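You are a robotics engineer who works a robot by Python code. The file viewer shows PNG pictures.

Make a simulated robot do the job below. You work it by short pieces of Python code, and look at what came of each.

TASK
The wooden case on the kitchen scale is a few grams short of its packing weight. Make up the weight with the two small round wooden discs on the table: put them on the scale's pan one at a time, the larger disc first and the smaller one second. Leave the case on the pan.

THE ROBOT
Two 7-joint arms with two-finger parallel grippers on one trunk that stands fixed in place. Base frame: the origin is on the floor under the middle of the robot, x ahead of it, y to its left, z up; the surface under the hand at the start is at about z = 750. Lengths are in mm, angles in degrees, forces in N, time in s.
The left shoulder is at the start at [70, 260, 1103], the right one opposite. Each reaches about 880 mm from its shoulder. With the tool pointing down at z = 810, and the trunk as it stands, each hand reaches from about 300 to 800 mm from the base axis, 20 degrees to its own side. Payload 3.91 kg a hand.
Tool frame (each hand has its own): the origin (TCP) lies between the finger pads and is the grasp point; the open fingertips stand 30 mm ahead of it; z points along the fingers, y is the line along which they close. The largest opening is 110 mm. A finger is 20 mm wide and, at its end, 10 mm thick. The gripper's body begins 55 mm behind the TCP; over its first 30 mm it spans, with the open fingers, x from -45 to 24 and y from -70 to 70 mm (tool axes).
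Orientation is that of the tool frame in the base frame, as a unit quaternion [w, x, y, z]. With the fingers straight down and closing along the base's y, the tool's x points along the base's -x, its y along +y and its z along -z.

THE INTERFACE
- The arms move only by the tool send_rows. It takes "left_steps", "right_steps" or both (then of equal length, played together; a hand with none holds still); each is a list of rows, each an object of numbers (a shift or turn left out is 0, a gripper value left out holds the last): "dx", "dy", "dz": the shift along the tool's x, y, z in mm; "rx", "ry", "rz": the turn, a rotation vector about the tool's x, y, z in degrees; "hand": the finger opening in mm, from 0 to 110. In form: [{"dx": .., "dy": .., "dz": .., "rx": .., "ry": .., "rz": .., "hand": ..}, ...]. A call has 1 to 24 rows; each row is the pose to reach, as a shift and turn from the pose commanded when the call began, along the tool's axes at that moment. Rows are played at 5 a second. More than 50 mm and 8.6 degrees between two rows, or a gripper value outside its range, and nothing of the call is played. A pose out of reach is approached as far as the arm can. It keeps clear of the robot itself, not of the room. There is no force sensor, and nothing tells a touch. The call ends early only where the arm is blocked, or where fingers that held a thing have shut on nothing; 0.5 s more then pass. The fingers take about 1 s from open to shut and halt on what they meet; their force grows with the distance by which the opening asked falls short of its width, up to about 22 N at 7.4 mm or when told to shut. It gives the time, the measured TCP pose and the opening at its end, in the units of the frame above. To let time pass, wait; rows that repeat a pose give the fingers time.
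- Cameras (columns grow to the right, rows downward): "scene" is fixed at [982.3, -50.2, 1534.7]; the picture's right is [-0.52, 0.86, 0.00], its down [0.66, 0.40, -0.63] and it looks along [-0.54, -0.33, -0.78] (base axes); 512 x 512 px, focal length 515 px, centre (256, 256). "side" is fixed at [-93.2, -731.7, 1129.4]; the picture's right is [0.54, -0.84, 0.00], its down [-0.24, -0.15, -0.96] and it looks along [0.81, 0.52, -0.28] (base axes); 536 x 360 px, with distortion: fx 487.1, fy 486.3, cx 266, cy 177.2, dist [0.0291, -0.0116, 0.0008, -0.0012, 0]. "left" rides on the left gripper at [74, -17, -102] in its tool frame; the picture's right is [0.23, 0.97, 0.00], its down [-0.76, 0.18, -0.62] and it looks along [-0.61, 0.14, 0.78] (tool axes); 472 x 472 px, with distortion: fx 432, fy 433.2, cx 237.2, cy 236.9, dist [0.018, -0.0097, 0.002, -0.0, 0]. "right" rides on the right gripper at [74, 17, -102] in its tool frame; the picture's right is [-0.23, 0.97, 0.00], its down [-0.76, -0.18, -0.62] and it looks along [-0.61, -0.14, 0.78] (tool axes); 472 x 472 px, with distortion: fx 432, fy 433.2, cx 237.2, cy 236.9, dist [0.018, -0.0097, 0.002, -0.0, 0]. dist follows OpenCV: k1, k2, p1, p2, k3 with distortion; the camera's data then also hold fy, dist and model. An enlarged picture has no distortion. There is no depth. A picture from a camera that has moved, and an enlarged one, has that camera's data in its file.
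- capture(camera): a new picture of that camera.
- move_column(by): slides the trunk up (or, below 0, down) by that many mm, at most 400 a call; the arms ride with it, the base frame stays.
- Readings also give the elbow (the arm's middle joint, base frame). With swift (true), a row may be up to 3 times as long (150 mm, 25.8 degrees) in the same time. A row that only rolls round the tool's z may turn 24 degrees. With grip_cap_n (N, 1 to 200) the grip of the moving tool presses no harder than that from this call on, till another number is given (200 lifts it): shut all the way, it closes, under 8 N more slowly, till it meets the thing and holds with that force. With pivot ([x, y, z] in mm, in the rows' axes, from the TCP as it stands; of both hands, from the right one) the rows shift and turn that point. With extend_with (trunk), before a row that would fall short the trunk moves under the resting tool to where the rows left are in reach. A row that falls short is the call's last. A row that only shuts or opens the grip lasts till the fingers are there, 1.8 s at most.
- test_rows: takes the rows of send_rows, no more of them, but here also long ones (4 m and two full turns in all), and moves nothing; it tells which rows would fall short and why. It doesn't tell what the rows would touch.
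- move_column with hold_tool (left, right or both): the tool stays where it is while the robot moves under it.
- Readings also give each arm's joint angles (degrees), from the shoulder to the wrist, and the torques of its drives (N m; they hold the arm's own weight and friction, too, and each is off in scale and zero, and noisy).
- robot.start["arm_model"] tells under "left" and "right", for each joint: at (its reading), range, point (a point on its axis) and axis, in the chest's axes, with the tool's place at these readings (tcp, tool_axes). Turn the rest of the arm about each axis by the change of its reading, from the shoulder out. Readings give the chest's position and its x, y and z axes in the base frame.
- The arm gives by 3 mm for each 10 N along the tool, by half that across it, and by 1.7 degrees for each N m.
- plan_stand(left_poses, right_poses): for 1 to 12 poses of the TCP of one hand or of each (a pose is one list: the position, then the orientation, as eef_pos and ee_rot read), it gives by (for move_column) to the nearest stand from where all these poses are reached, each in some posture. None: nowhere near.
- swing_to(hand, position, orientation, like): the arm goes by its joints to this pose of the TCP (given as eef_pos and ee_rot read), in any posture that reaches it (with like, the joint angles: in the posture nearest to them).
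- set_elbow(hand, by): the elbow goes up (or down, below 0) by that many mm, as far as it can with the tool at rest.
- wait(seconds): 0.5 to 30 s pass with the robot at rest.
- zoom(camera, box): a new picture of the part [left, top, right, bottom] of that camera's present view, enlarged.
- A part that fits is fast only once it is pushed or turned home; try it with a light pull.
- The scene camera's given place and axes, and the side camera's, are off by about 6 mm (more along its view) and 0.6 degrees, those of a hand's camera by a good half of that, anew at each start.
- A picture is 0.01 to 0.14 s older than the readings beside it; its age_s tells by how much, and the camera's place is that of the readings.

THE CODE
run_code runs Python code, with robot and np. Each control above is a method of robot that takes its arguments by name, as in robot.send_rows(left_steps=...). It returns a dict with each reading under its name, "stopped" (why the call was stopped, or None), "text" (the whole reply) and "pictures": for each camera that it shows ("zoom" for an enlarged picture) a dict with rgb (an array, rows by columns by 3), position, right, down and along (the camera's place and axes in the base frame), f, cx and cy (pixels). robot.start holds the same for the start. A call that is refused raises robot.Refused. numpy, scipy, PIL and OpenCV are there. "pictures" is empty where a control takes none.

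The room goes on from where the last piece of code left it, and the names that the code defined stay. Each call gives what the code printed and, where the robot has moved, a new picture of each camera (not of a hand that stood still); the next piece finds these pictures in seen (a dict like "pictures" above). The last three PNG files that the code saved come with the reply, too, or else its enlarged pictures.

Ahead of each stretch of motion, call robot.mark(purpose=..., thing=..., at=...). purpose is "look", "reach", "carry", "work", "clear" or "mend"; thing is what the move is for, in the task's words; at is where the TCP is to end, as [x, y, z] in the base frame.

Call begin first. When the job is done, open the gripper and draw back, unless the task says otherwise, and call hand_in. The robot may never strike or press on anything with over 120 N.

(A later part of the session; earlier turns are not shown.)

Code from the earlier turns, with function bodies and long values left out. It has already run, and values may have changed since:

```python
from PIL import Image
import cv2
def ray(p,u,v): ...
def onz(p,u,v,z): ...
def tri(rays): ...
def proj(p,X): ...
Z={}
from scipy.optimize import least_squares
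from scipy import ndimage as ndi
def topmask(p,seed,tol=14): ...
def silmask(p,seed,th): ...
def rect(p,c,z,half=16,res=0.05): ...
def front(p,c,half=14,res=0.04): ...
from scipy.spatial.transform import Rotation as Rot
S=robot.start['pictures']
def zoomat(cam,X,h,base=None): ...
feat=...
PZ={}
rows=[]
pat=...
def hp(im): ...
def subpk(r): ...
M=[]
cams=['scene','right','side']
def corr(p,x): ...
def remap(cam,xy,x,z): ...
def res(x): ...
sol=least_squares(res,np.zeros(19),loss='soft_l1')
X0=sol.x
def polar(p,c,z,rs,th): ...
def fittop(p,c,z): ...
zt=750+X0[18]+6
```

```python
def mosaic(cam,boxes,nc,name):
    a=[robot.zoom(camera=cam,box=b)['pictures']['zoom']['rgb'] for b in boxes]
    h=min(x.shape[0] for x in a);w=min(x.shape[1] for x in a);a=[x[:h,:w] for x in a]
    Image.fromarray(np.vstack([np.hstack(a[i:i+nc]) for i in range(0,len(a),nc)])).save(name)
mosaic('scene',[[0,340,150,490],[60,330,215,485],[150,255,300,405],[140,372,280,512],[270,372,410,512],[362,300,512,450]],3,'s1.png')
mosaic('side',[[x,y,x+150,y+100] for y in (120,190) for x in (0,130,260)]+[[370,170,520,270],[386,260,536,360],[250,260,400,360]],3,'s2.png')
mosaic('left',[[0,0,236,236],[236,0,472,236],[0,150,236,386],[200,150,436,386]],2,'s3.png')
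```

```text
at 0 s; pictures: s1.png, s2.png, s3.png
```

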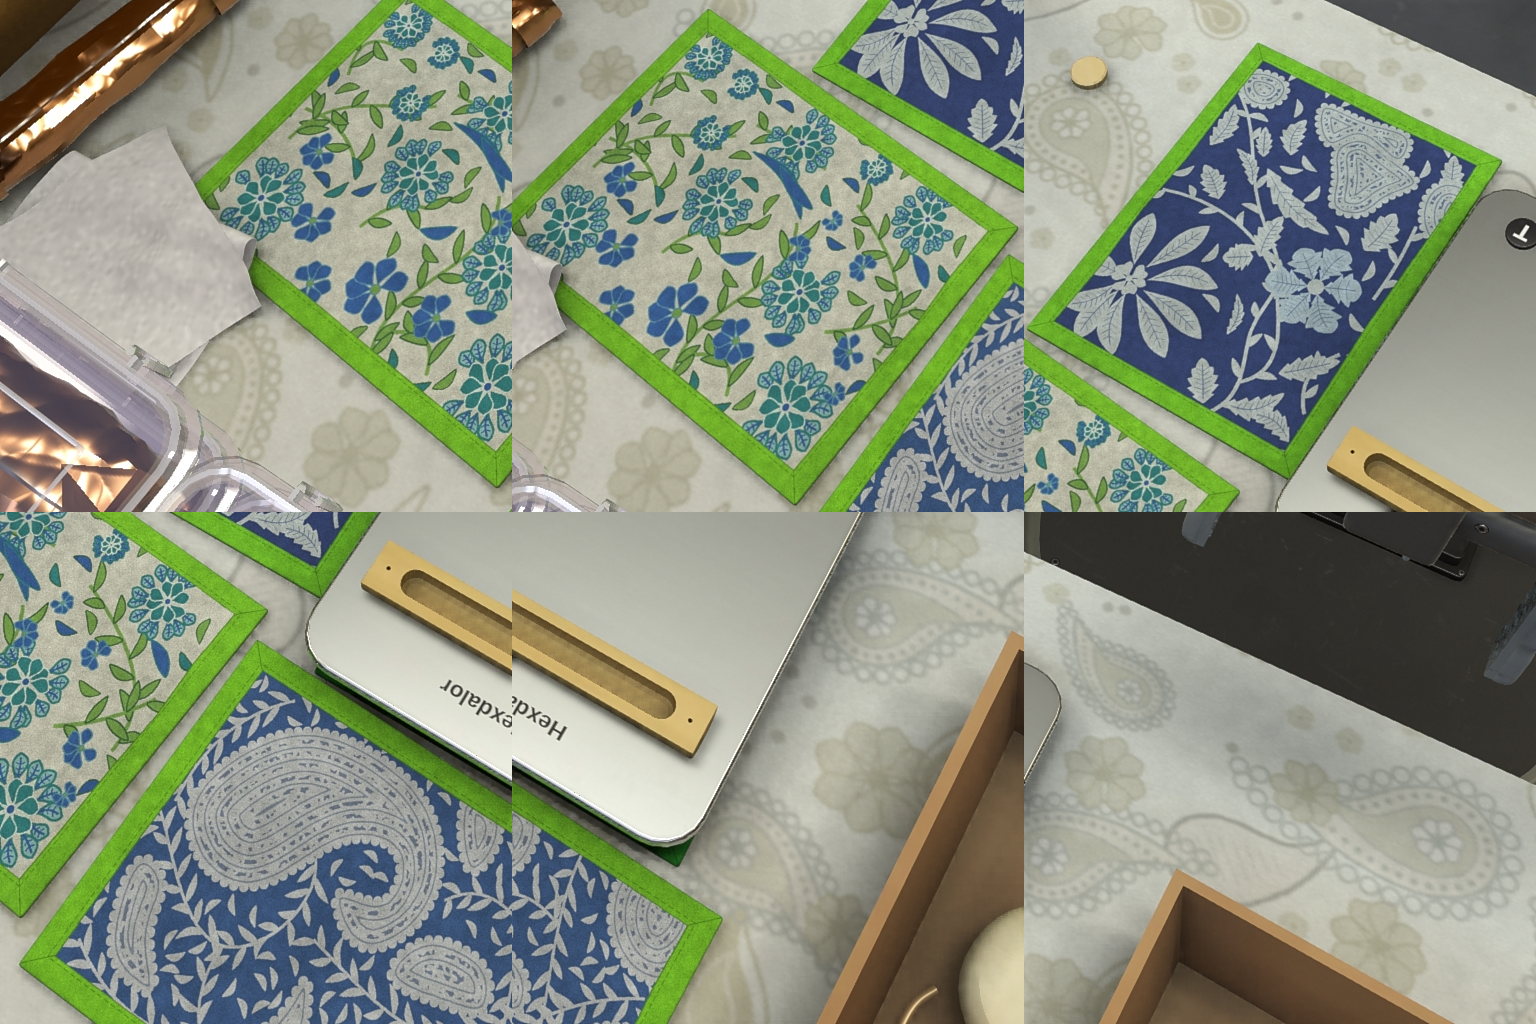

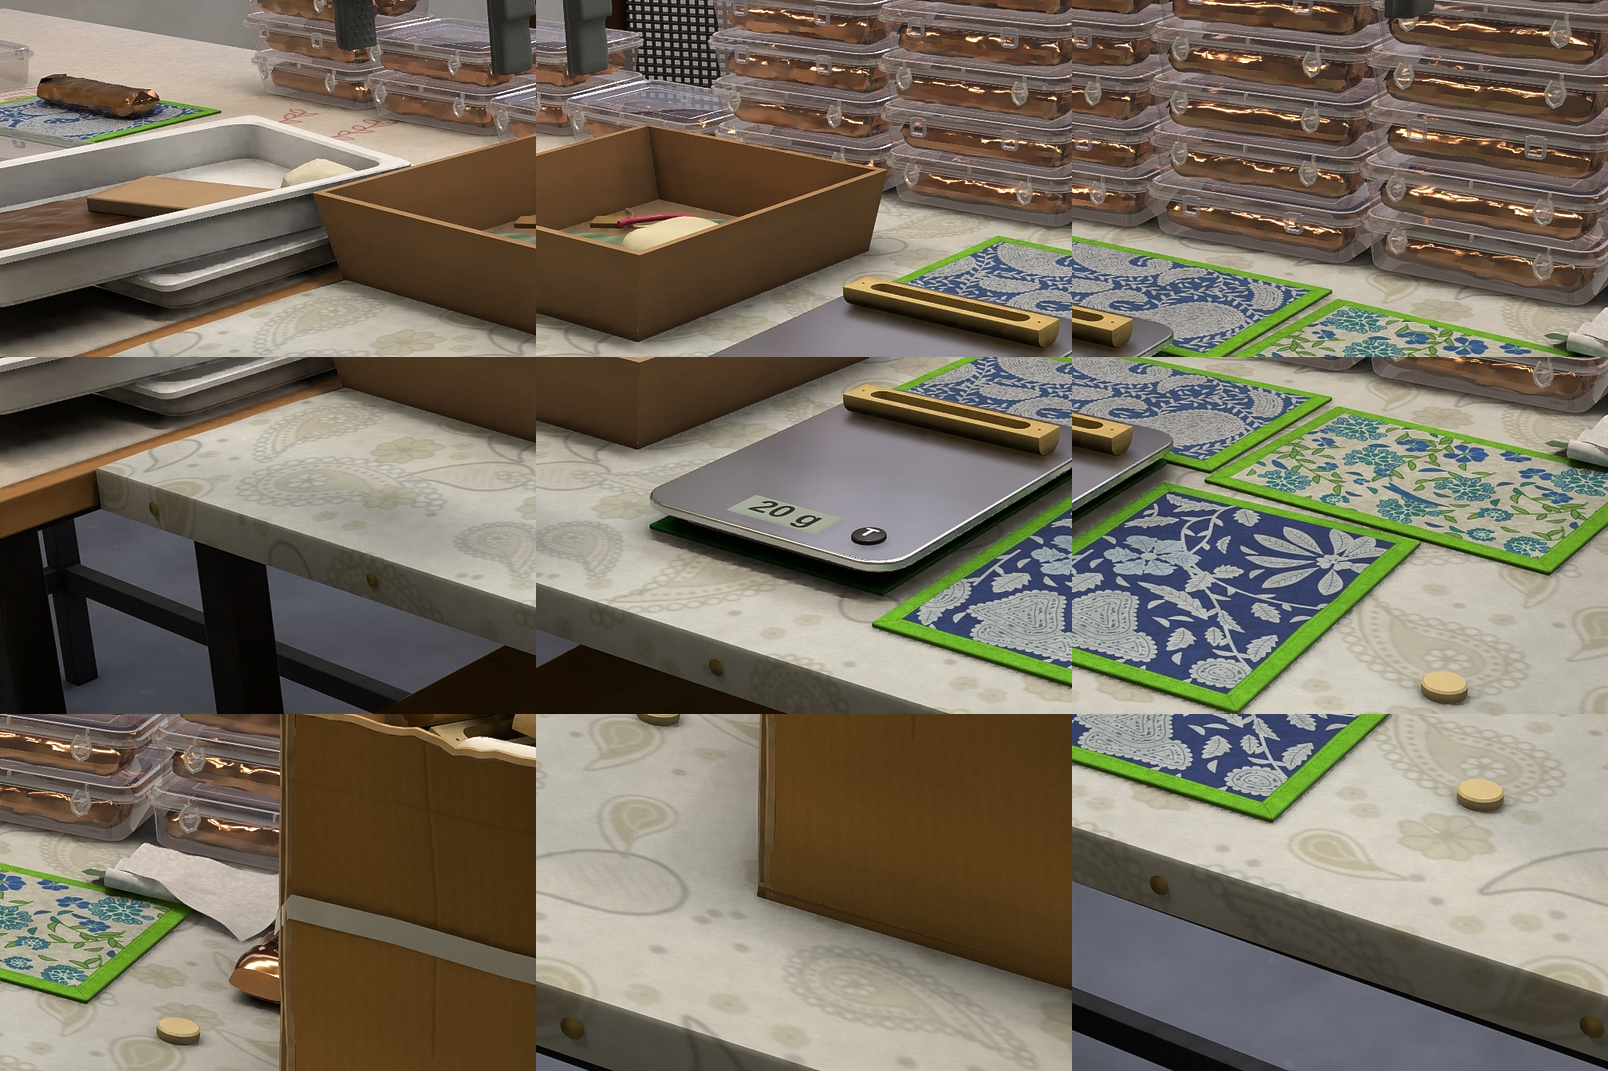

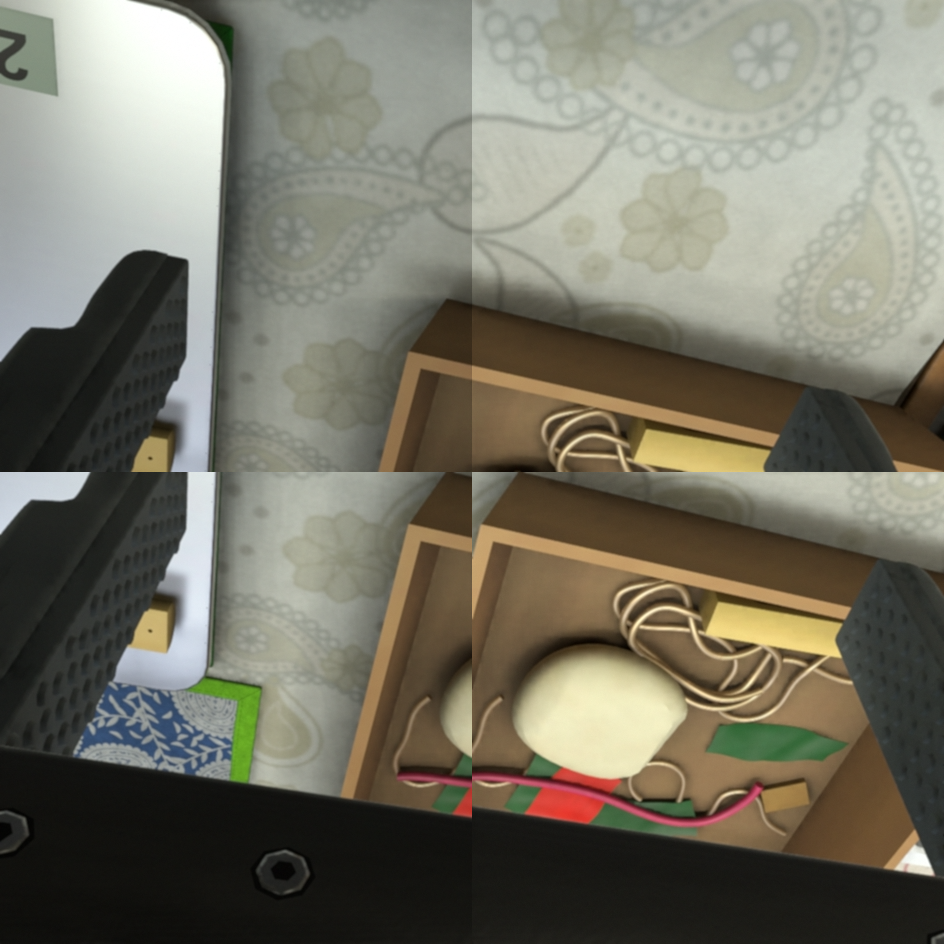

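```python
Cc={'A':np.array([567.17,-494.1,zt]),'B':np.array([697.85,-543.2,zt])};PH={'A':np.radians(12.5),'B':np.radians(9.3)}
def ring(p,c,ph,z,r0,ths,w=0.35):
    rs=np.arange(r0-1,r0+1,0.01)
    I=polar(p,c,z,rs,ths)[...,:2].mean(2)
    G=-ndi.gaussian_filter1d(ndi.gaussian_filter1d(I,1.0,axis=0),7,axis=1,order=1)
    G=np.where(np.abs(rs-r0+.05)<w,G,-9);r=rs[G.argmax(1)]
    a=(ths-ph)%(np.pi/10)-np.pi/20
    rr=r*np.cos(a)/np.cos(np.pi/20);n=ths-a
    s=least_squares(lambda x:rr-x[0]-(x[1]*np.cos(n)+x[2]*np.sin(n))/np.cos(np.pi/20),[r0,0,0],loss='cauchy',f_scale=.04)
    return s.x
def measure(q,c,ph):
    x,e=fittop(q,c,zt);c=x[:2]
    d=q['position'][:2]-c;az=np.arctan2(d[1],d[0]);te=(q['position'][2]-zt)/np.linalg.norm(d);u=d/np.linalg.norm(d)
    ths=az+np.radians(np.arange(-80,80.1,.5))
    r1=ring(q,c,ph,zt,9.2,ths);r2=ring(q,c,ph,zt-1,10.2,ths)
    return [2*x[2],2*r1[0],2*r2[0],r2[0]+r2[1:]@u-r1[0]-r1[1:]@u]
for j,cam in enumerate(cams):
    for k in 'AB':
        o=[]
        for h,dx in((20,0),(24,2),(28,-3),(32,4),(36,-5),(39,1)):
            p=zoomat(cam,Cc[k]+[dx,-dx,0],h);o.append(measure(corr(p,X0[6*j:6*j+6]),Cc[k],PH[k]))
        print(cam,k,np.mean(o,0).round(3),np.std(o,0).round(3))
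# wall profile from the side camera
for k in 'AB':
    q=corr(Z[k+'d'],X0[12:18]);d=q['position'][:2]-Cc[k][:2];az=np.arctan2(d[1],d[0])
    ths=az+np.radians(np.arange(-40,40,1.))
    print(k,[int(polar(q,Cc[k],zt-h,np.array([10.1]),ths)[...,0].mean()) for h in np.arange(0,7.6,.25)])
```

```text
scene A [18.37  18.396 20.401  1.066] [0.008 0.037 0.039 0.02 ]
scene B [18.375 18.383 20.421  1.051] [0.007 0.036 0.006 0.015]
right A [18.398 18.389 20.433  1.025] [0.015 0.013 0.024 0.005]
right B [18.406 18.396 20.416  1.041] [0.015 0.022 0.024 0.008]
side A [18.386 18.379 20.386  1.057] [0.009 0.022 0.021 0.014]
side B [18.401 18.34  20.378  1.052] [0.012 0.045 0.038 0.012]
A [177, 177, 177, 180, 156, 104, 105, 104, 103, 102, 100, 99, 96, 96, 93, 92, 89, 87, 87, 85, 81, 76, 70, 64, 67, 89, 129, 147, 156, 164, 169]
B [177, 178, 177, 182, 164, 107, 97, 99, 98, 97, 96, 94, 92, 91, 89, 88, 85, 84, 84, 82, 79, 77, 72, 71, 77, 91, 128, 146, 150, 154, 156]
at 0 s; pictures: 106_zoom.png, 107_zoom.png, 108_zoom.png
```

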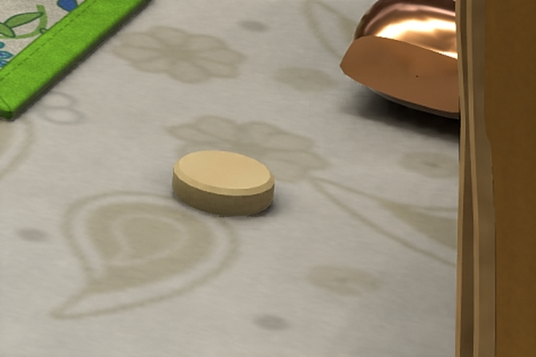

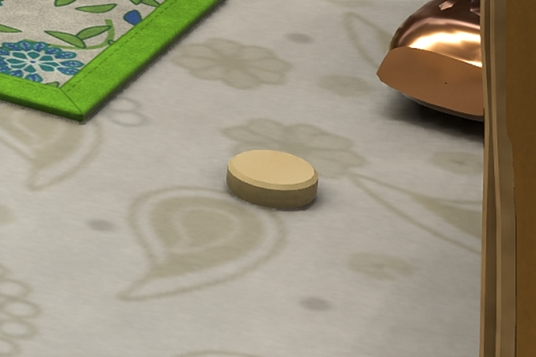

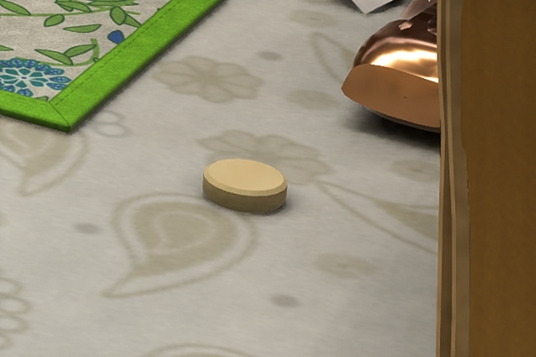

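```python
Q1=corr(robot.zoom(camera='scene',box=[215,300,385,470])['pictures']['zoom'],X0[:6])
Q2=corr(robot.zoom(camera='side',box=[155,175,295,269])['pictures']['zoom'],X0[12:18])
out=[]
for z in (770,775,780):
    a=rect(Q1,(590,-200),z,half=130,res=.5);b=rect(Q2,(590,-200),z,half=130,res=.5)
    out.append(np.vstack([a,b]))
Image.fromarray(np.hstack(out)).save('pan.png')
for z in np.arange(766,784,1.):
    c=onz(corr(S['scene'],X0[:6]),325,338,z)
    a=hp(rect(Q1,c,z,half=25,res=.25));b=hp(rect(Q2,c,z,half=25,res=.25))
    print(z,np.corrcoef(a[55:145].ravel(),b[55:145].ravel())[0,1].round(3),end='; ')
Sc=corr(S['scene'],X0[:6]);Sr=corr(S['right'],X0[6:12]);Sd=corr(S['side'],X0[12:18])
print('\ncarton top corner',tri([ray(Sc,95,186),ray(Sd,449,166)]),'bottom',onz(Sc,119,248,750),onz(Sd,448,311,750),onz(Sc,0,360,750))
print('copper',onz(Sc,75,333,760),onz(Sc,64,323,775))
```

```text
766.0 -0.015; 767.0 0.109; 768.0 0.021; 769.0 -0.158; 770.0 -0.141; 771.0 0.817; 772.0 -0.282; 773.0 -0.039; 774.0 0.038; 775.0 0.073; 776.0 -0.026; 777.0 -0.058; 778.0 0.018; 779.0 -0.036; 780.0 0.052; 781.0 -0.039; 782.0 -0.072; 783.0 0.06; 
carton top corner (array([ 588.20845395, -596.62274911,  951.72474029]), [np.float64(0.4992843453699243), np.float64(0.4992843453696825)]) bottom [ 561.21022471 -622.78247215  750.        ] [ 558.24237556 -622.65513257  750.        ] [ 853.40167574 -631.44506986  750.        ]
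copper [ 752.43955936 -553.96729846  760.        ] [ 752.06895879 -574.22697598  775.        ]
at 0 s; pictures: pan.png
```

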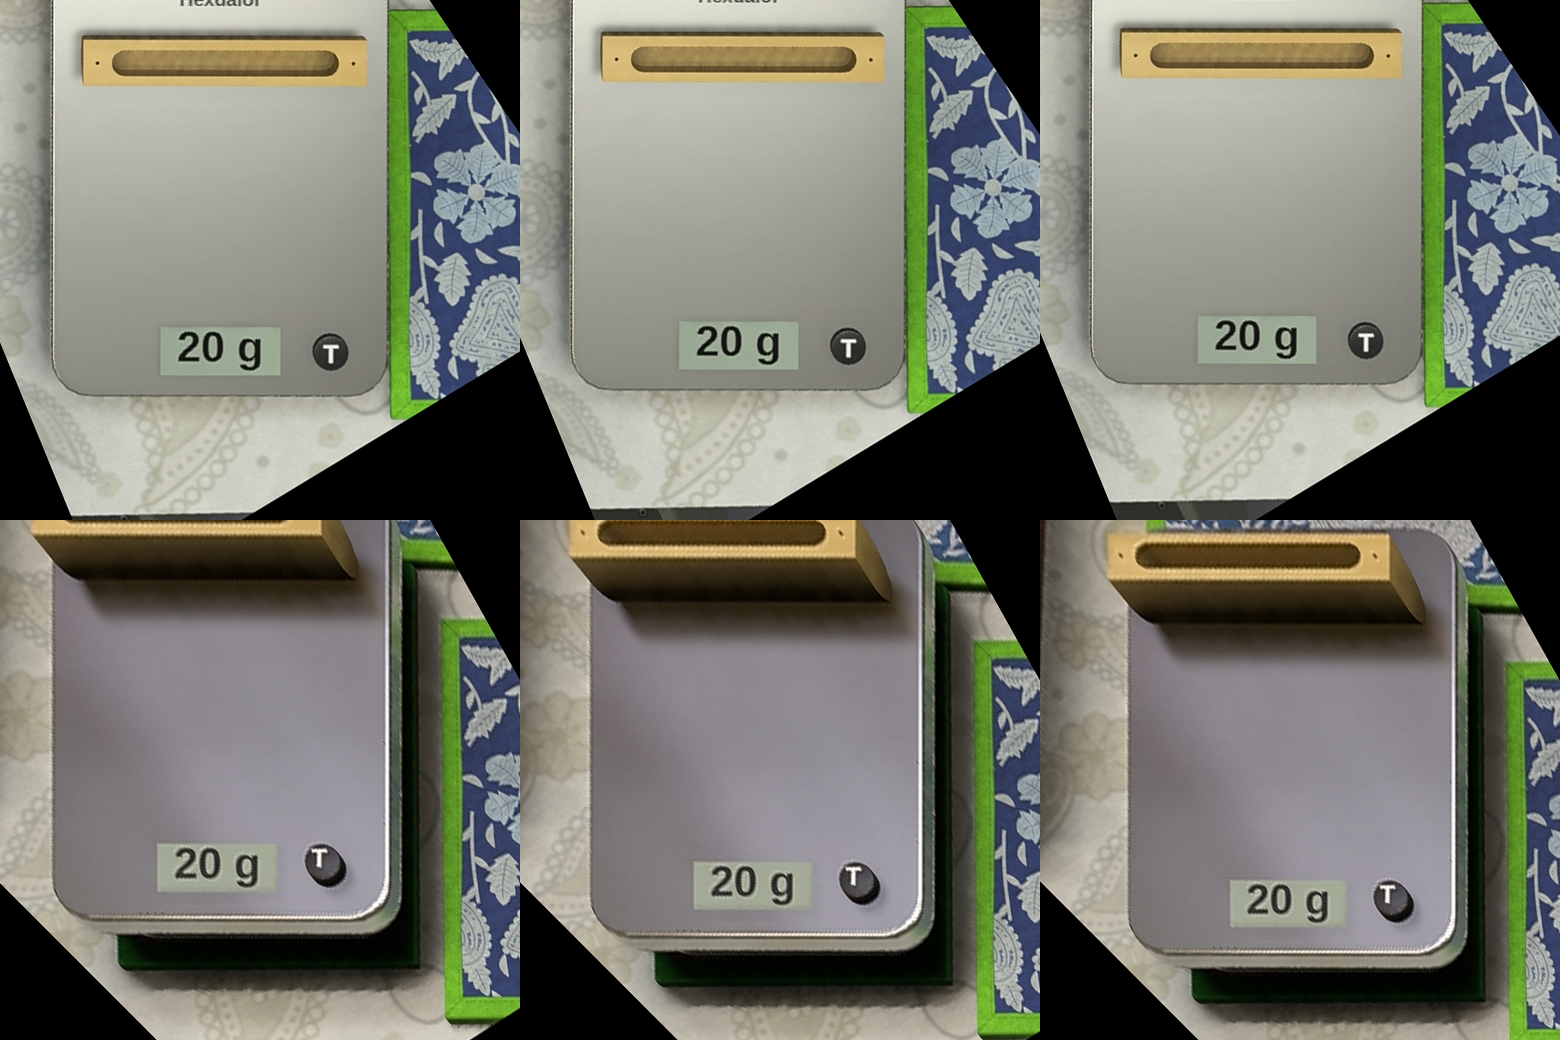

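```python
K1=corr(robot.zoom(camera='scene',box=[0,110,260,370])['pictures']['zoom'],X0[:6])
K2=corr(robot.zoom(camera='side',box=[401,110,536,200])['pictures']['zoom'],X0[12:18])
K3=corr(robot.zoom(camera='right',box=[40,140,240,340])['pictures']['zoom'],X0[6:12])
def pad(a,h=512,w=536):
    o=np.zeros((h,w,3),np.uint8);o[:a.shape[0],:a.shape[1]]=a;return o
Image.fromarray(np.hstack([pad(K['rgb']) for K in (K1,K2,K3)])).save('k.png')
G1=corr(robot.zoom(camera='scene',box=[135,0,285,150])['pictures']['zoom'],X0[:6])
G2=corr(robot.zoom(camera='side',box=[205,0,415,140])['pictures']['zoom'],X0[12:18])
G3=corr(robot.zoom(camera='side',box=[10,0,235,150])['pictures']['zoom'],X0[12:18])
G4=corr(robot.zoom(camera='scene',box=[312,155,512,355])['pictures']['zoom'],X0[:6])
G5=corr(robot.zoom(camera='scene',box=[215,85,280,150])['pictures']['zoom'],X0[:6])
G6=corr(robot.zoom(camera='scene',box=[150,62,215,127])['pictures']['zoom'],X0[:6])
Image.fromarray(np.vstack([np.hstack([pad(K['rgb']) for K in (G1,G2,G3)]),np.hstack([pad(K['rgb']) for K in (G4,G5,G6)])])).save('g.png')
```

```text
at 0 s; pictures: k.png, g.png
```

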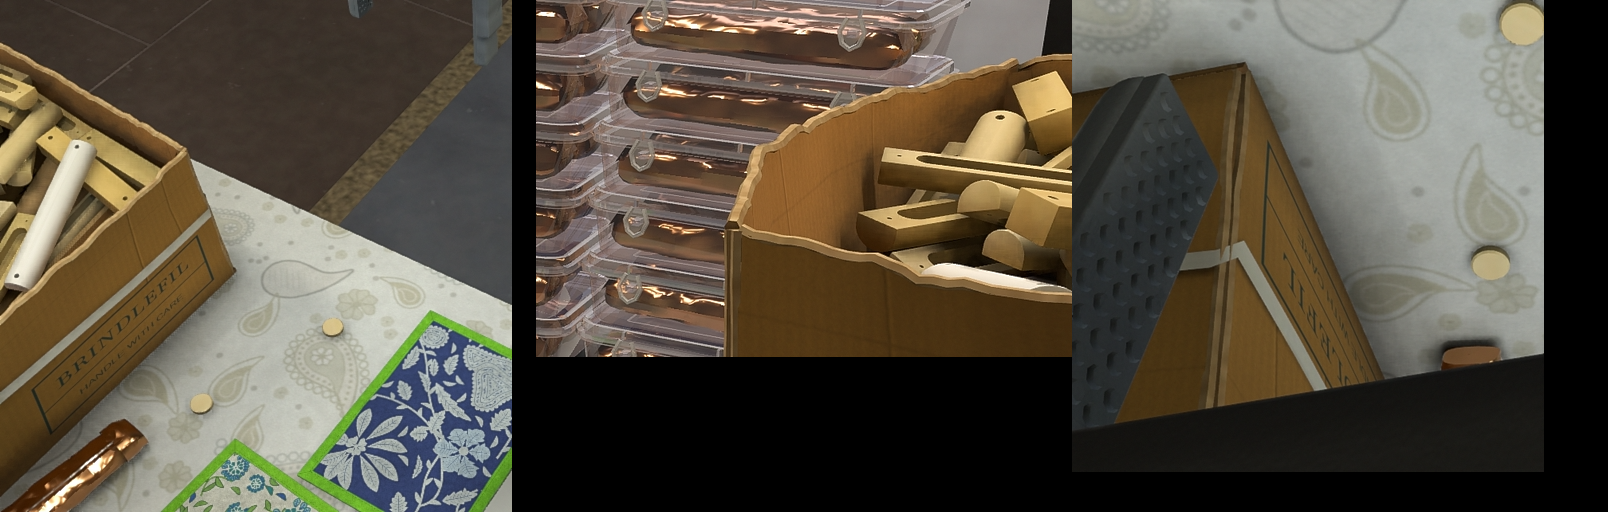

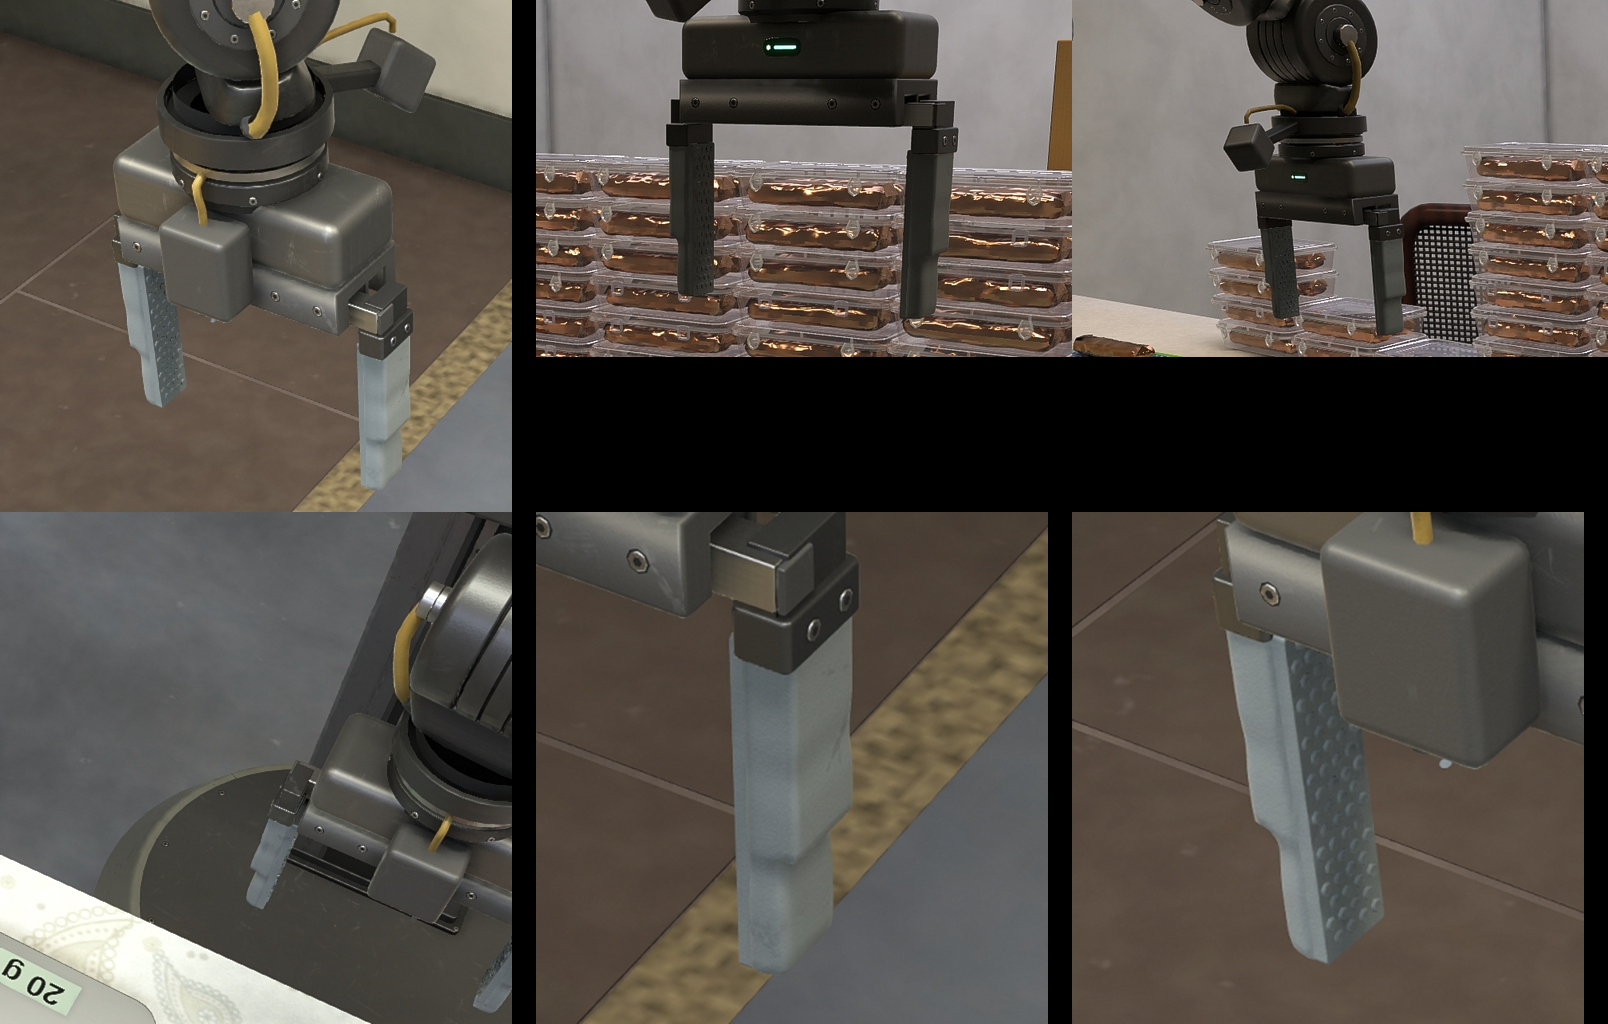

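```python
np.set_printoptions(suppress=True,precision=2)
print('top corner',tri([ray(K1,186,149),ray(K2,731-536,225)]))
print('tape corner',tri([ray(K1,212,215),ray(K3,171,241)]))
print('bottom',onz(K3,174,64,750),onz(K3,311,381,750),onz(K1,236,271,750),onz(K1,0,490,750))
print('print frame',tri([ray(K1,213,277),ray(K3,196,141)]),tri([ray(K1,197,234),ray(K3,189,262)]))
def plane(p,a,b):
    o,d1=ray(p,*a);_,d2=ray(p,*b);return o,np.cross(d1,d2)
def hit(r,pl):
    o,d=r;return o+d*((pl[0]-o)@pl[1])/(d@pl[1])
pl=plane(K3,(171,241),(258,389))
print('tape',[hit(ray(K1,*a),pl) for a in((212,215),(106,313),(0,410))])
print('rim at 950',[onz(K1,*a,950) for a in((186,152),(140,205),(92,240),(45,280),(0,325))])
print('rim side',[onz(K2,*a,950) for a in((192,225),(203,190),(217,150),(255,127))])
print('copper',tri([ray(K1,147,440),ray(K3,1502-1072,355)]),tri([ray(K1,125,419),ray(K3,1442-1072,357)]))
def onx(p,u,v,x):
    o,d=ray(p,u,v);return o+d*(x-o[0])/d[0]
print('body',onx(G2,681-536,100,438.3-17),onx(G2,900-536,100,438.3-17),onx(G2,683-536,50,438.3-22))
T1=robot.zoom(camera='right',box=[40,150,120,230])['pictures']['zoom']
T2=robot.zoom(camera='right',box=[380,80,460,160])['pictures']['zoom']
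T3=corr(robot.zoom(camera='side',box=[250,70,370,150])['pictures']['zoom'],X0[12:18])
def br(a,g=.6): return (255*(a/255.)**g).astype(np.uint8)
Image.fromarray(np.hstack([pad(br(K['rgb'])) for K in (T1,T2,T3)])).save('tips.png')
```

```text
top corner (array([ 587.72, -598.07,  951.18]), [np.float64(0.21017819888142042), np.float64(0.210178198881482)])
tape corner (array([ 578.87, -604.58,  859.66]), [np.float64(0.2413962179478168), np.float64(0.24139621794778132)])
bottom [ 560.   -621.77  750.  ] [ 772.99 -627.73  750.  ] [ 559.59 -621.99  750.  ] [ 851.9  -633.15  750.  ]
print frame (array([ 589.08, -618.83,  772.35]), [np.float64(0.7774493347428733), np.float64(0.7774493347430965)]) (array([ 597.92, -607.94,  849.68]), [np.float64(0.2569908363693416), np.float64(0.2569908363693307)])
tape [array([ 577.36, -606.41,  857.06]), array([ 719.07, -586.41,  881.8 ]), array([ 832.61, -568.83,  904.31])]
rim at 950 [array([ 589.65, -596.43,  950.  ]), array([ 654.1 , -585.93,  950.  ]), array([ 700.57, -591.1 ,  950.  ]), array([ 747.45, -591.65,  950.  ]), array([ 793.78, -587.39,  950.  ])]
rim side [array([ 592.23, -596.35,  950.  ]), array([ 646.31, -588.04,  950.  ]), array([ 718.66, -577.45,  950.  ]), array([ 773.28, -581.33,  950.  ])]
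copper (array([ 754.52, -551.2 ,  763.86]), [np.float64(0.12252846415225722), np.float64(0.12252846415251505)]) (array([ 748.73, -583.6 ,  763.4 ]), [np.float64(0.2105375162252635), np.float64(0.2105375162252658)])
body [ 421.3  -398.69 1120.61] [ 421.3  -510.8  1121.27] [ 416.3  -403.12 1143.08]
at 0 s; pictures: tips.png
```

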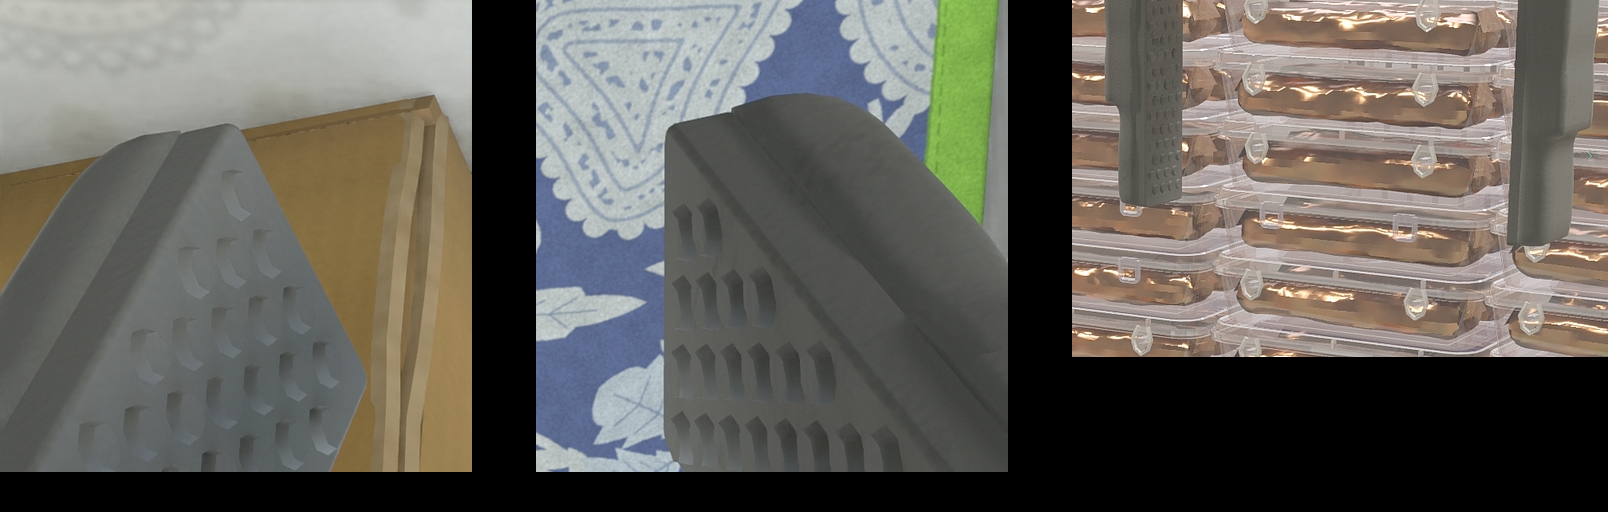

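```python
from scipy.spatial.transform import Slerp
def qR(q): return Rot.from_quat([q[1],q[2],q[3],q[0]])
def Rq(R): q=R.as_quat();return [q[3],q[0],q[1],q[2]]
DOWN=qR([0,0,1,0])
def ori(yaw,lean): return Rot.from_euler('z',yaw,degrees=True)*DOWN*Rot.from_euler('y',-lean,degrees=True)
cmd=[np.array(robot.start['right_eef_pos'],float),qR(robot.start['right_ee_rot'])]
def mkrows(poses):
    rows=[]
    for p,R,h in poses:
        d=cmd[1].inv().apply(np.array(p,float)-cmd[0]);r=np.degrees((cmd[1].inv()*R).as_rotvec())
        row=dict(zip(('dx','dy','dz','rx','ry','rz'),map(float,np.r_[d,r])))
        if h is not None: row['hand']=float(h)
        rows.append(row)
    return rows
def go(poses,**kw):
    global last
    last=robot.send_rows(right_steps=mkrows(poses),**kw)
    cmd[0]=np.array(poses[-1][0],float);cmd[1]=poses[-1][1]
    print('stopped',last['stopped'],'t',last['time'],'pos',last['right_eef_pos'],'cmd',cmd[0],'rot err',np.degrees((cmd[1].inv()*qR(last['right_ee_rot'])).as_rotvec()),'gap',last['right_finger_gap'],'\n q',last['right_joint angles'],'tau',last['right_joint torques'],'elbow',last['right_elbow'])
    return last
from math import comb
def bez(ctrl,n,R0,R1,h0=None,h1=None,rspan=(0,1)):
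    ctrl=np.array(ctrl,float);m=len(ctrl)-1;t=np.linspace(0,1,600)
    P=sum(comb(m,i)*(t**i*(1-t)**(m-i))[:,None]*ctrl[i] for i in range(m+1))
    L=np.r_[0,np.cumsum(np.linalg.norm(np.diff(P,axis=0),axis=1))];L/=L[-1]
    sl=Slerp([0,1],Rot.concatenate([R0,R1]));out=[]
    for k in range(1,n+1):
        u=k/n;s=u*u*(3-2*u)
        out.append((np.array([np.interp(s,L,P[:,j]) for j in range(3)]),sl(float(np.clip((s-rspan[0])/(rspan[1]-rspan[0]),0,1))),None if h1 is None else (h1 if h0 is None else h0+(h1-h0)*min(1,u*1.4))))
    return out
RB=ori(-60,15);print(RB.as_matrix())
route=[((567,-494,825),DOWN,40),((567,-494,781),DOWN,40),((590,-330,860),DOWN,40),((615,-160,802),DOWN,40),((640,-330,870),ori(-30,7),40),((690,-530,830),RB,40),((692,-533,782),RB,40),((650,-380,860),RB,40),((620,-192,803),RB,40)]
print(robot.test_rows(right_steps=mkrows(route))['text'])
R0=qR(robot.start['right_ee_rot']);p0=np.array(robot.start['right_eef_pos'])
for T,y in((T1,-55),(T2,55)):
    print([proj(T,p0+R0.apply([x,y,30])) for x in(10,-10)])
```

```text
[[-0.48  0.87  0.13]
 [ 0.84  0.5  -0.22]
 [-0.26  0.   -0.97]]
right hand would fall short: row 3, 4, 5, 6, 7, 8, 9 (row 3: joint 1, 2 at its end (1 is at the shoulder); short by 36.0 mm and 0.0 degrees; another posture of the arm reaches the last pose; with extend_with the robot looks for a place from which the rows are in reach)
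[array([235.83, 146.75]), array([375.49, 410.92])]
[array([129.5 , 149.74]), array([128.03, 474.75])]
at 0 s; pictures: scene, side
```

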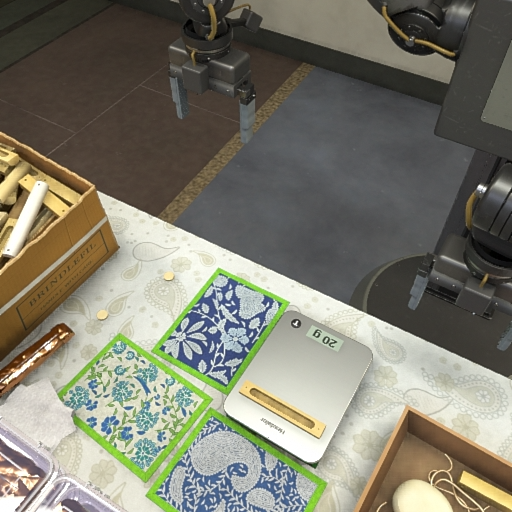

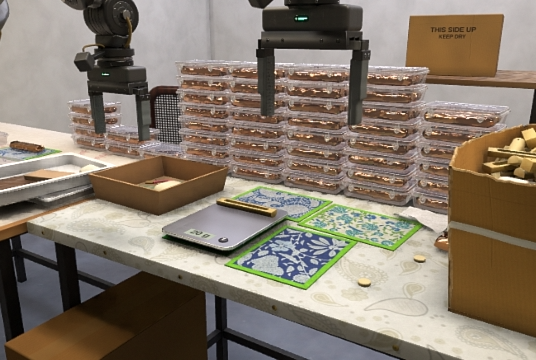

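```python
AM=robot.start['arm_model']['right'];AT=np.array(AM['at']);RG=np.array(AM['range']);PT=np.array(AM['point']);AX=np.array(AM['axis']);AX/=np.linalg.norm(AX,axis=1)[:,None]
CH=np.array(robot.start['chest position'])
def rod(a,t):
    K=np.array([[0,-a[2],a[1]],[a[2],0,-a[0]],[-a[1],a[0],0]]);return np.eye(3)+np.sin(t)*K+(1-np.cos(t))*K@K
def fk(q,dz=0):
    R=np.eye(3);t=CH+[0,0,dz];pts=[]
    for i in range(7):
        pts.append(R@PT[i]+t);Ri=rod(AX[i],np.radians(q[i]-AT[i]));t=t+R@(PT[i]-Ri@PT[i]);R=R@Ri
    return R@AM['tcp']+t,R@np.array(AM['tool_axes']).T,np.array(pts)
def ik(p,R,q0,dz=0,w=0.01,m=3):
    Rm=R.as_matrix()
    def f(q):
        a,b,_=fk(q,dz);return np.r_[a-p,300*Rot.from_matrix(b@Rm.T).as_rotvec(),w*(q-q0)]
    s=least_squares(f,np.clip(q0,RG[:,0]+m+.1,RG[:,1]-m-.1),bounds=(RG[:,0]+m,RG[:,1]-m),max_nfev=60)
    return s.x,np.linalg.norm(s.fun[:6])
np.set_printoptions(precision=1,linewidth=160)
keys={'A':((567,-494,781),DOWN),'pA':((615,-160,802),DOWN),'B':((692,-533,782),RB),'pB':((620,-192,803),RB)}
for dz in(0,-100,-200,100,200,300):
    print('dz',dz)
    for k,(p,R) in keys.items():
        q,e=ik(np.array(p),R,AT,dz);print(' ',k,q,round(e,1),fk(q,dz)[2][3])
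rng=np.random.default_rng(0)
for k,(p,R) in keys.items():
    sols=[]
    for i in range(30):
        q,e=ik(np.array(p),R,rng.uniform(RG[:,0],RG[:,1]),w=0.001)
        if e<.5: sols.append(q)
    print(k)
    for q in sorted(sols,key=lambda q:q[0])[::2]: print('  ',q,fk(q)[2][3])
```

```text
dz 0
  A [-63.  144.   11.5  84.  -28.2  26.  138.2] 15.8 [ 360.7 -477.5 1216.2]
  pA [-63.  144.   47.4 108.1 -43.9   9.4 160.4] 151.0 [ 365.2 -464.  1229. ]
  B [-63.  137.5  28.7  71.6 -46.7  16.7 169. ] 129.3 [ 340.6 -505.  1209.6]
  pB [-63.  144.   50.6  86.4 -60.9  18.6 169. ] 258.2 [ 365.2 -463.1 1230.5]
dz -100
  A [-55.4 142.   20.8  81.5 -47.3  32.6 129.5] 0.0 [ 338.3 -484.4 1152.1]
  pA [-63.  144.   61.5 104.6 -58.6  14.9 160. ] 120.9 [ 364.7 -460.4 1135.7]
  B [-63.  144.   33.8  60.3 -58.6  23.3 169. ] 67.3 [ 364.4 -468.5 1123.3]
  pB [-63.  144.   64.6  80.6 -76.8  19.5 169. ] 222.2 [ 364.4 -459.8 1137.2]
dz -200
  A [-46.3 144.   22.6  77.8 -59.6  40.9 122.2] 0.0 [ 317.2 -472.9 1098.2]
  pA [-63.  144.   76.5 100.3 -74.2  19.3 157.2] 113.3 [ 362.8 -458.  1043.2]
  B [-63.  144.   49.2  53.6 -73.9  16.2 164.9] 40.5 [ 365.2 -463.5 1029.8]
  pB [-63.  144.   73.   77.7 -81.   17.3 169. ] 202.0 [ 363.4 -458.5 1041.5]
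dz 100
  A [-63.  144.    2.4  92.8 -14.8  15.3 142.9] 89.3 [ 358.4 -481.5 1314.4]
  pA [-63.  144.   35.8 110.7 -32.    4.6 159.1] 201.1 [ 364.6 -467.8 1324. ]
  B [-63.  131.5  21.5  82.1 -33.3   7.6 169. ] 192.0 [ 314.9 -536.1 1294.6]
  pB [-63.  140.5  29.7 102.9 -28.8  -0.2 169. ] 300.0 [ 351.9 -489.2 1315.5]
dz 200
  A [-63.  141.5  -0.4  98.1 -10.9   8.2 141.8] 175.3 [ 348.8 -495.6 1409.5]
  pA [-63.  144.   27.  112.5 -23.4   1.2 157. ] 266.2 [ 363.6 -471.1 1420.8]
  B [-63.  127.7  14.3  89.4 -22.5   0.3 169. ] 259.1 [ 296.3 -554.7 1383.8]
  pB [-63.  138.   12.8 116.1  -5.3 -18.8 169. ] 338.9 [ 339.3 -508.2 1405.5]
dz 300
  A [-63.  135.1  -0.2 101.1 -10.6   3.3 136.3] 264.8 [ 323.6 -527.4 1496.6]
  pA [-63.  144.   20.5 113.7 -17.6  -1.1 155.1] 341.5 [ 362.6 -473.7 1518.7]
  B [-63.  125.    9.1  94.  -15.8  -4.2 169. ] 332.9 [ 281.9 -567.1 1475.8]
  pB [-63.  137.6   8.5 117.   -2.6 -18.5 169. ] 394.8 [ 336.5 -512.  1503.6]
A
   [ 86.7  49.8 -96.4  66.8 -81.    1.6 107.2] [ 338.  -529.3 1083.9]
   [ 87.   49.8 -96.9  66.9 -80.7   1.8 107.4] [ 338.1 -529.3 1084.8]
   [  98.5    3.6  121.3   73.5   61.4   16.9 -169. ] [ 445.2 -310.1 1142.6]
   [  98.5    3.6  121.3   73.5   61.4   16.9 -169. ] [ 445.2 -310.1 1142.6]
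   [ 106.9   43.5 -142.3   75.6  -52.9   21.2  123.6] [ 353.3 -506.7 1162.5]
pA
   [  90.9   13.7 -100.4   66.8  -81.     4.8  143.4] [ 445.9 -319.9 1102.8]
   [  90.9   13.7 -100.4   66.8  -81.     4.8  143.4] [ 445.9 -319.9 1102.8]
   [  94.2   13.1 -108.    68.9  -75.5    9.9  146.4] [ 445.8 -317.3 1120.3]
   [  96.7   12.4 -113.7   70.5  -70.9   13.5  149. ] [ 445.5 -314.  1133.8]
B
   [ 54.2  22.1   4.4  47.5 -12.5 -92.7  52.6] [ 372.8 -404.5  923.3]
   [ 54.8  22.6   4.9  46.4 -19.1 -92.3  58.3] [ 373.2 -408.2  926.9]
   [ 58.9  25.5   2.7  38.7 -41.6 -87.9  79.3] [ 379.  -424.3  953.3]
   [ 61.3  26.8  -0.7  34.5 -48.1 -84.7  86.2] [ 382.5 -430.1  967.7]
   [ 70.9  29.2 -20.2  20.  -59.9 -68.4 101.7] [ 397.6 -435.2 1020.2]
   [ 73.8  28.9 -27.2  15.7 -61.2 -62.7 104.1] [ 403.2 -430.8 1034.8]
   [ 79.4  26.5 -40.    5.  -60.7 -51.3 104.9] [ 416.9 -411.2 1062.2]
   [ 89.6  13.6 124.8  30.2  53.2  31.  -87.8] [ 432.6 -374.1 1082.7]
pB
   [  94.7   11.9 -109.9   73.1  -81.    -2.9 -148.6] [ 446.8 -309.8 1123.1]
   [ 109.     2.3 -144.    81.   -51.3   16.3 -132.9] [ 437.2 -257.4 1202.5]
at 0 s; pictures: none, as the robot has not moved
```

```python
import itertools
GP=[[x,y,z] for x in(-22,24) for y in(-58,58) for z in(-55,-100)]+[[-45,y,z] for y in(-18,18) for z in(-55,-115)]
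GP+=[[r*np.cos(a),r*np.sin(a),z] for a in np.arange(0,6.28,.3) for r,z in((40,-120),(42,-140),(52,-190),(42,-220))]
GP+=[[74+a,17+b,-115+c] for a in(-22,22) for b in(-20,20) for c in(-22,22)]
GP=np.array(GP,float)
def gp(h): return np.vstack([GP,[[x,s*(h/2+t),z] for x in(-10,10) for s in(-1,1) for t,z in((10,30),(15,0),(15,-55))]])
def clear(p,Rm,h=40):
    W=p+gp(h)@Rm.T
    dy=W[:,1]-np.interp(W[:,2],[750,860,960],[-622,-597,-582]);dx=np.interp(W[:,2],[750,960],[555,580])-W[:,0];dzz=W[:,2]-980
    D=np.c_[dx,dy,dzz];return np.where(D.max(1)>0,np.linalg.norm(np.maximum(D,0),axis=1),D.max(1)).min()
def grasp(c,R,zs,off=0,gap=0.8):
    Rm=R.as_matrix();p=np.r_[c[:2],0]-Rm@[off,0,30];p[2]=zs+gap-min((Rm@[x,0,30])[2] for x in(-10,10));return p
for yaw in(-35,-45,-55):
  for lean in(10,15):
    R=ori(yaw,lean);p=grasp(Cc['B'],R,750,4)
    print(yaw,lean,p,'clear',round(clear(p,R.as_matrix()),1))
    for dz in(0,-100):
        q,e=ik(p,R,np.array([95,30,-115,40,-60,15,150.]),dz);print('    ',dz,q,round(e,1),fk(q,dz)[2][3])
for end in((567,-494,900),(540,-470,900),(520,-450,950),(500,-430,1000),(567,-494,830)):
  for q3 in(-100,-120,-140):
    q,e=ik(np.array(end),DOWN,np.array([100,48,q3,80,-65,15,118.]))
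    P=[fk(AT+(q-AT)*s) for s in np.linspace(0,1,21)]
    print(end,q,round(e,1),'clear',round(min(clear(a,b,110) for a,b,_ in P)),[P[i][0] for i in(5,10,15)],'tilt',round(max(np.degrees(np.arccos(-b[2,2])) for a,b,_ in P[1:-1])))
```

```text
-35 10 [ 696.8 -542.5  782.1] clear 0.9
     0 [  87.3   23.6 -144.    17.4  -52.6   42.7  140.6] 4.7 [ 423.3 -395.  1060.6]
     -100 [  98.3   24.2 -144.    20.8  -64.3   43.2  133. ] 5.5 [ 423.5 -398.7 1028.5]
-35 15 [ 694.7 -541.   782.4] clear 7.5
     0 [  90.4   30.  -128.6   30.7  -56.3   21.9  137.4] 0.0 [ 410.7 -428.7 1085.5]
     -100 [ 101.4   30.9 -129.3   34.1  -66.    23.1  134.1] 0.0 [ 405.1 -434.1 1050.1]
-45 10 [ 697.  -542.3  782.1] clear 7.0
     0 [  87.4   23.1 -144.    17.6  -54.2   41.4  150. ] 7.6 [ 424.7 -391.7 1061.2]
     -100 [  98.2   23.6 -144.    20.8  -65.6   41.9  142.5] 8.3 [ 424.8 -395.2 1028.4]
-45 15 [ 695.1 -540.4  782.4] clear 14.9
     0 [  89.3   26.8 -131.8   25.7  -57.8   24.6  146.8] 0.0 [ 418.9 -410.  1077.9]
     -100 [ 100.2   27.8 -131.8   29.1  -67.8   25.1  142.4] 0.0 [ 414.7 -416.  1043.6]
-55 10 [ 697.1 -542.2  782.1] clear 14.4
     0 [  87.5   22.6 -144.    17.8  -55.8   40.3  159.3] 11.4 [ 425.8 -388.7 1061.8]
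     -100 [  98.2   23.1 -144.    20.9  -67.    40.8  152. ] 12.0 [ 426.  -392.  1028.3]
-55 15 [ 695.6 -540.   782.4] clear 22.3
     0 [  88.7   23.2 -141.3   22.2  -55.9   32.1  160.7] 0.0 [ 425.6 -391.7 1070.2]
     -100 [  99.4   24.  -140.6   25.2  -66.5   32.4  154.1] 0.0 [ 423.7 -396.2 1036.9]
(567, -494, 900) [ 111.6   47.9 -120.2   73.   -81.    17.7  112.7] 0.0 clear 19 [array([ 359.2, -617.5, 1000.9]), array([ 372.9, -595.1,  853.8]), array([ 467.9, -500. ,  800.8])] tilt 31
(567, -494, 900) [ 113.1   47.4 -123.5   73.7  -78.9   19.3  113.6] 0.0 clear 19 [array([ 358. , -616.2,  998.1]), array([ 373.5, -589.3,  849.9]), array([ 468.5, -493.2,  798.3])] tilt 32
(567, -494, 900) [ 117.8   45.4 -134.1   76.   -71.7   24.1  117. ] 0.0 clear 19 [array([ 355. , -611.4,  988.6]), array([ 376.2, -569. ,  836.8]), array([ 470.4, -469.6,  789.8])] tilt 35
(540, -470, 900) [ 113.5   51.3 -119.    85.3  -81.    15.3  121.5] 0.0 clear 52 [array([ 355.2, -606.2, 1003. ]), array([ 366.4, -577.8,  866.1]), array([ 453.3, -480.5,  817.3])] tilt 29
(540, -470, 900) [ 114.3   51.1 -120.6   85.5  -80.    15.8  121.8] 0.0 clear 52 [array([ 354.7, -605.8, 1001.8]), array([ 366.9, -575.4,  864.3]), array([ 453.8, -477.3,  816.3])] tilt 30
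(540, -470, 900) [ 119.8   48.8 -131.6   87.2  -72.7   20.   124.4] 0.0 clear 52 [array([ 351.9, -602.2,  992.6]), array([ 370.9, -556. ,  851.2]), array([ 457.4, -453.5,  808.4])] tilt 33
(520, -450, 950) [ 124.5   50.3 -125.7   93.2  -81.    20.7  127.7] 0.0 clear 80 [array([ 348.4, -594.7, 1002.9]), array([ 368.3, -546.3,  877.7]), array([ 452. , -444. ,  852.2])] tilt 33
(520, -450, 950) [ 124.5   50.3 -125.7   93.2  -81.    20.7  127.7] 0.0 clear 80 [array([ 348.4, -594.7, 1002.9]), array([ 368.3, -546.3,  877.7]), array([ 452. , -444. ,  852.2])] tilt 33
(520, -450, 950) [ 126.6   49.4 -129.8   93.7  -78.1   22.1  128.5] 0.0 clear 80 [array([ 347.7, -593.4,  999.6]), array([ 370.4, -538.9,  873.2]), array([ 453.7, -435.1,  849.8])] tilt 34
(500, -430, 1000) [ 134.5   48.2 -130.7   98.9  -81.    26.9  132.5] 0.0 clear 108 [array([ 344.3, -583.6, 1003.6]), array([ 372.9, -516.6,  891.6]), array([ 451.2, -410.4,  888.6])] tilt 37
(500, -430, 1000) [ 134.5   48.2 -130.7   98.9  -81.    26.9  132.5] 0.0 clear 108 [array([ 344.3, -583.6, 1003.6]), array([ 372.9, -516.6,  891.6]), array([ 451.2, -410.4,  888.6])] tilt 37
(500, -430, 1000) [ 134.5   48.2 -130.7   98.9  -81.    26.9  132.5] 0.0 clear 108 [array([ 344.3, -583.6, 1003.6]), array([ 372.9, -516.6,  891.6]), array([ 451.2, -410.4,  888.6])] tilt 37
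(567, -494, 830) [ 100.1   49.5 -112.5   71.8  -77.9   10.8  112.1] 0.0 clear 24 [array([ 366.6, -621.2,  999.2]), array([ 369.9, -614.2,  845. ]), array([ 457.8, -521.1,  766.2])] tilt 26
(567, -494, 830) [ 105.2   48.1 -123.5   73.9  -71.4   15.7  115.4] 0.0 clear 28 [array([ 362.1, -617.8,  990.4]), array([ 370.2, -596.4,  831.2]), array([ 458.8, -499. ,  757. ])] tilt 30
(567, -494, 830) [ 109.6   46.1 -133.6   75.9  -64.6   20.   119.1] 0.0 clear 29 [array([ 358.8, -613.8,  981.2]), array([ 371.9, -577.5,  817.8]), array([ 459.9, -476.3,  748. ])] tilt 33
at 0 s; pictures: none, as the robot has not moved
```

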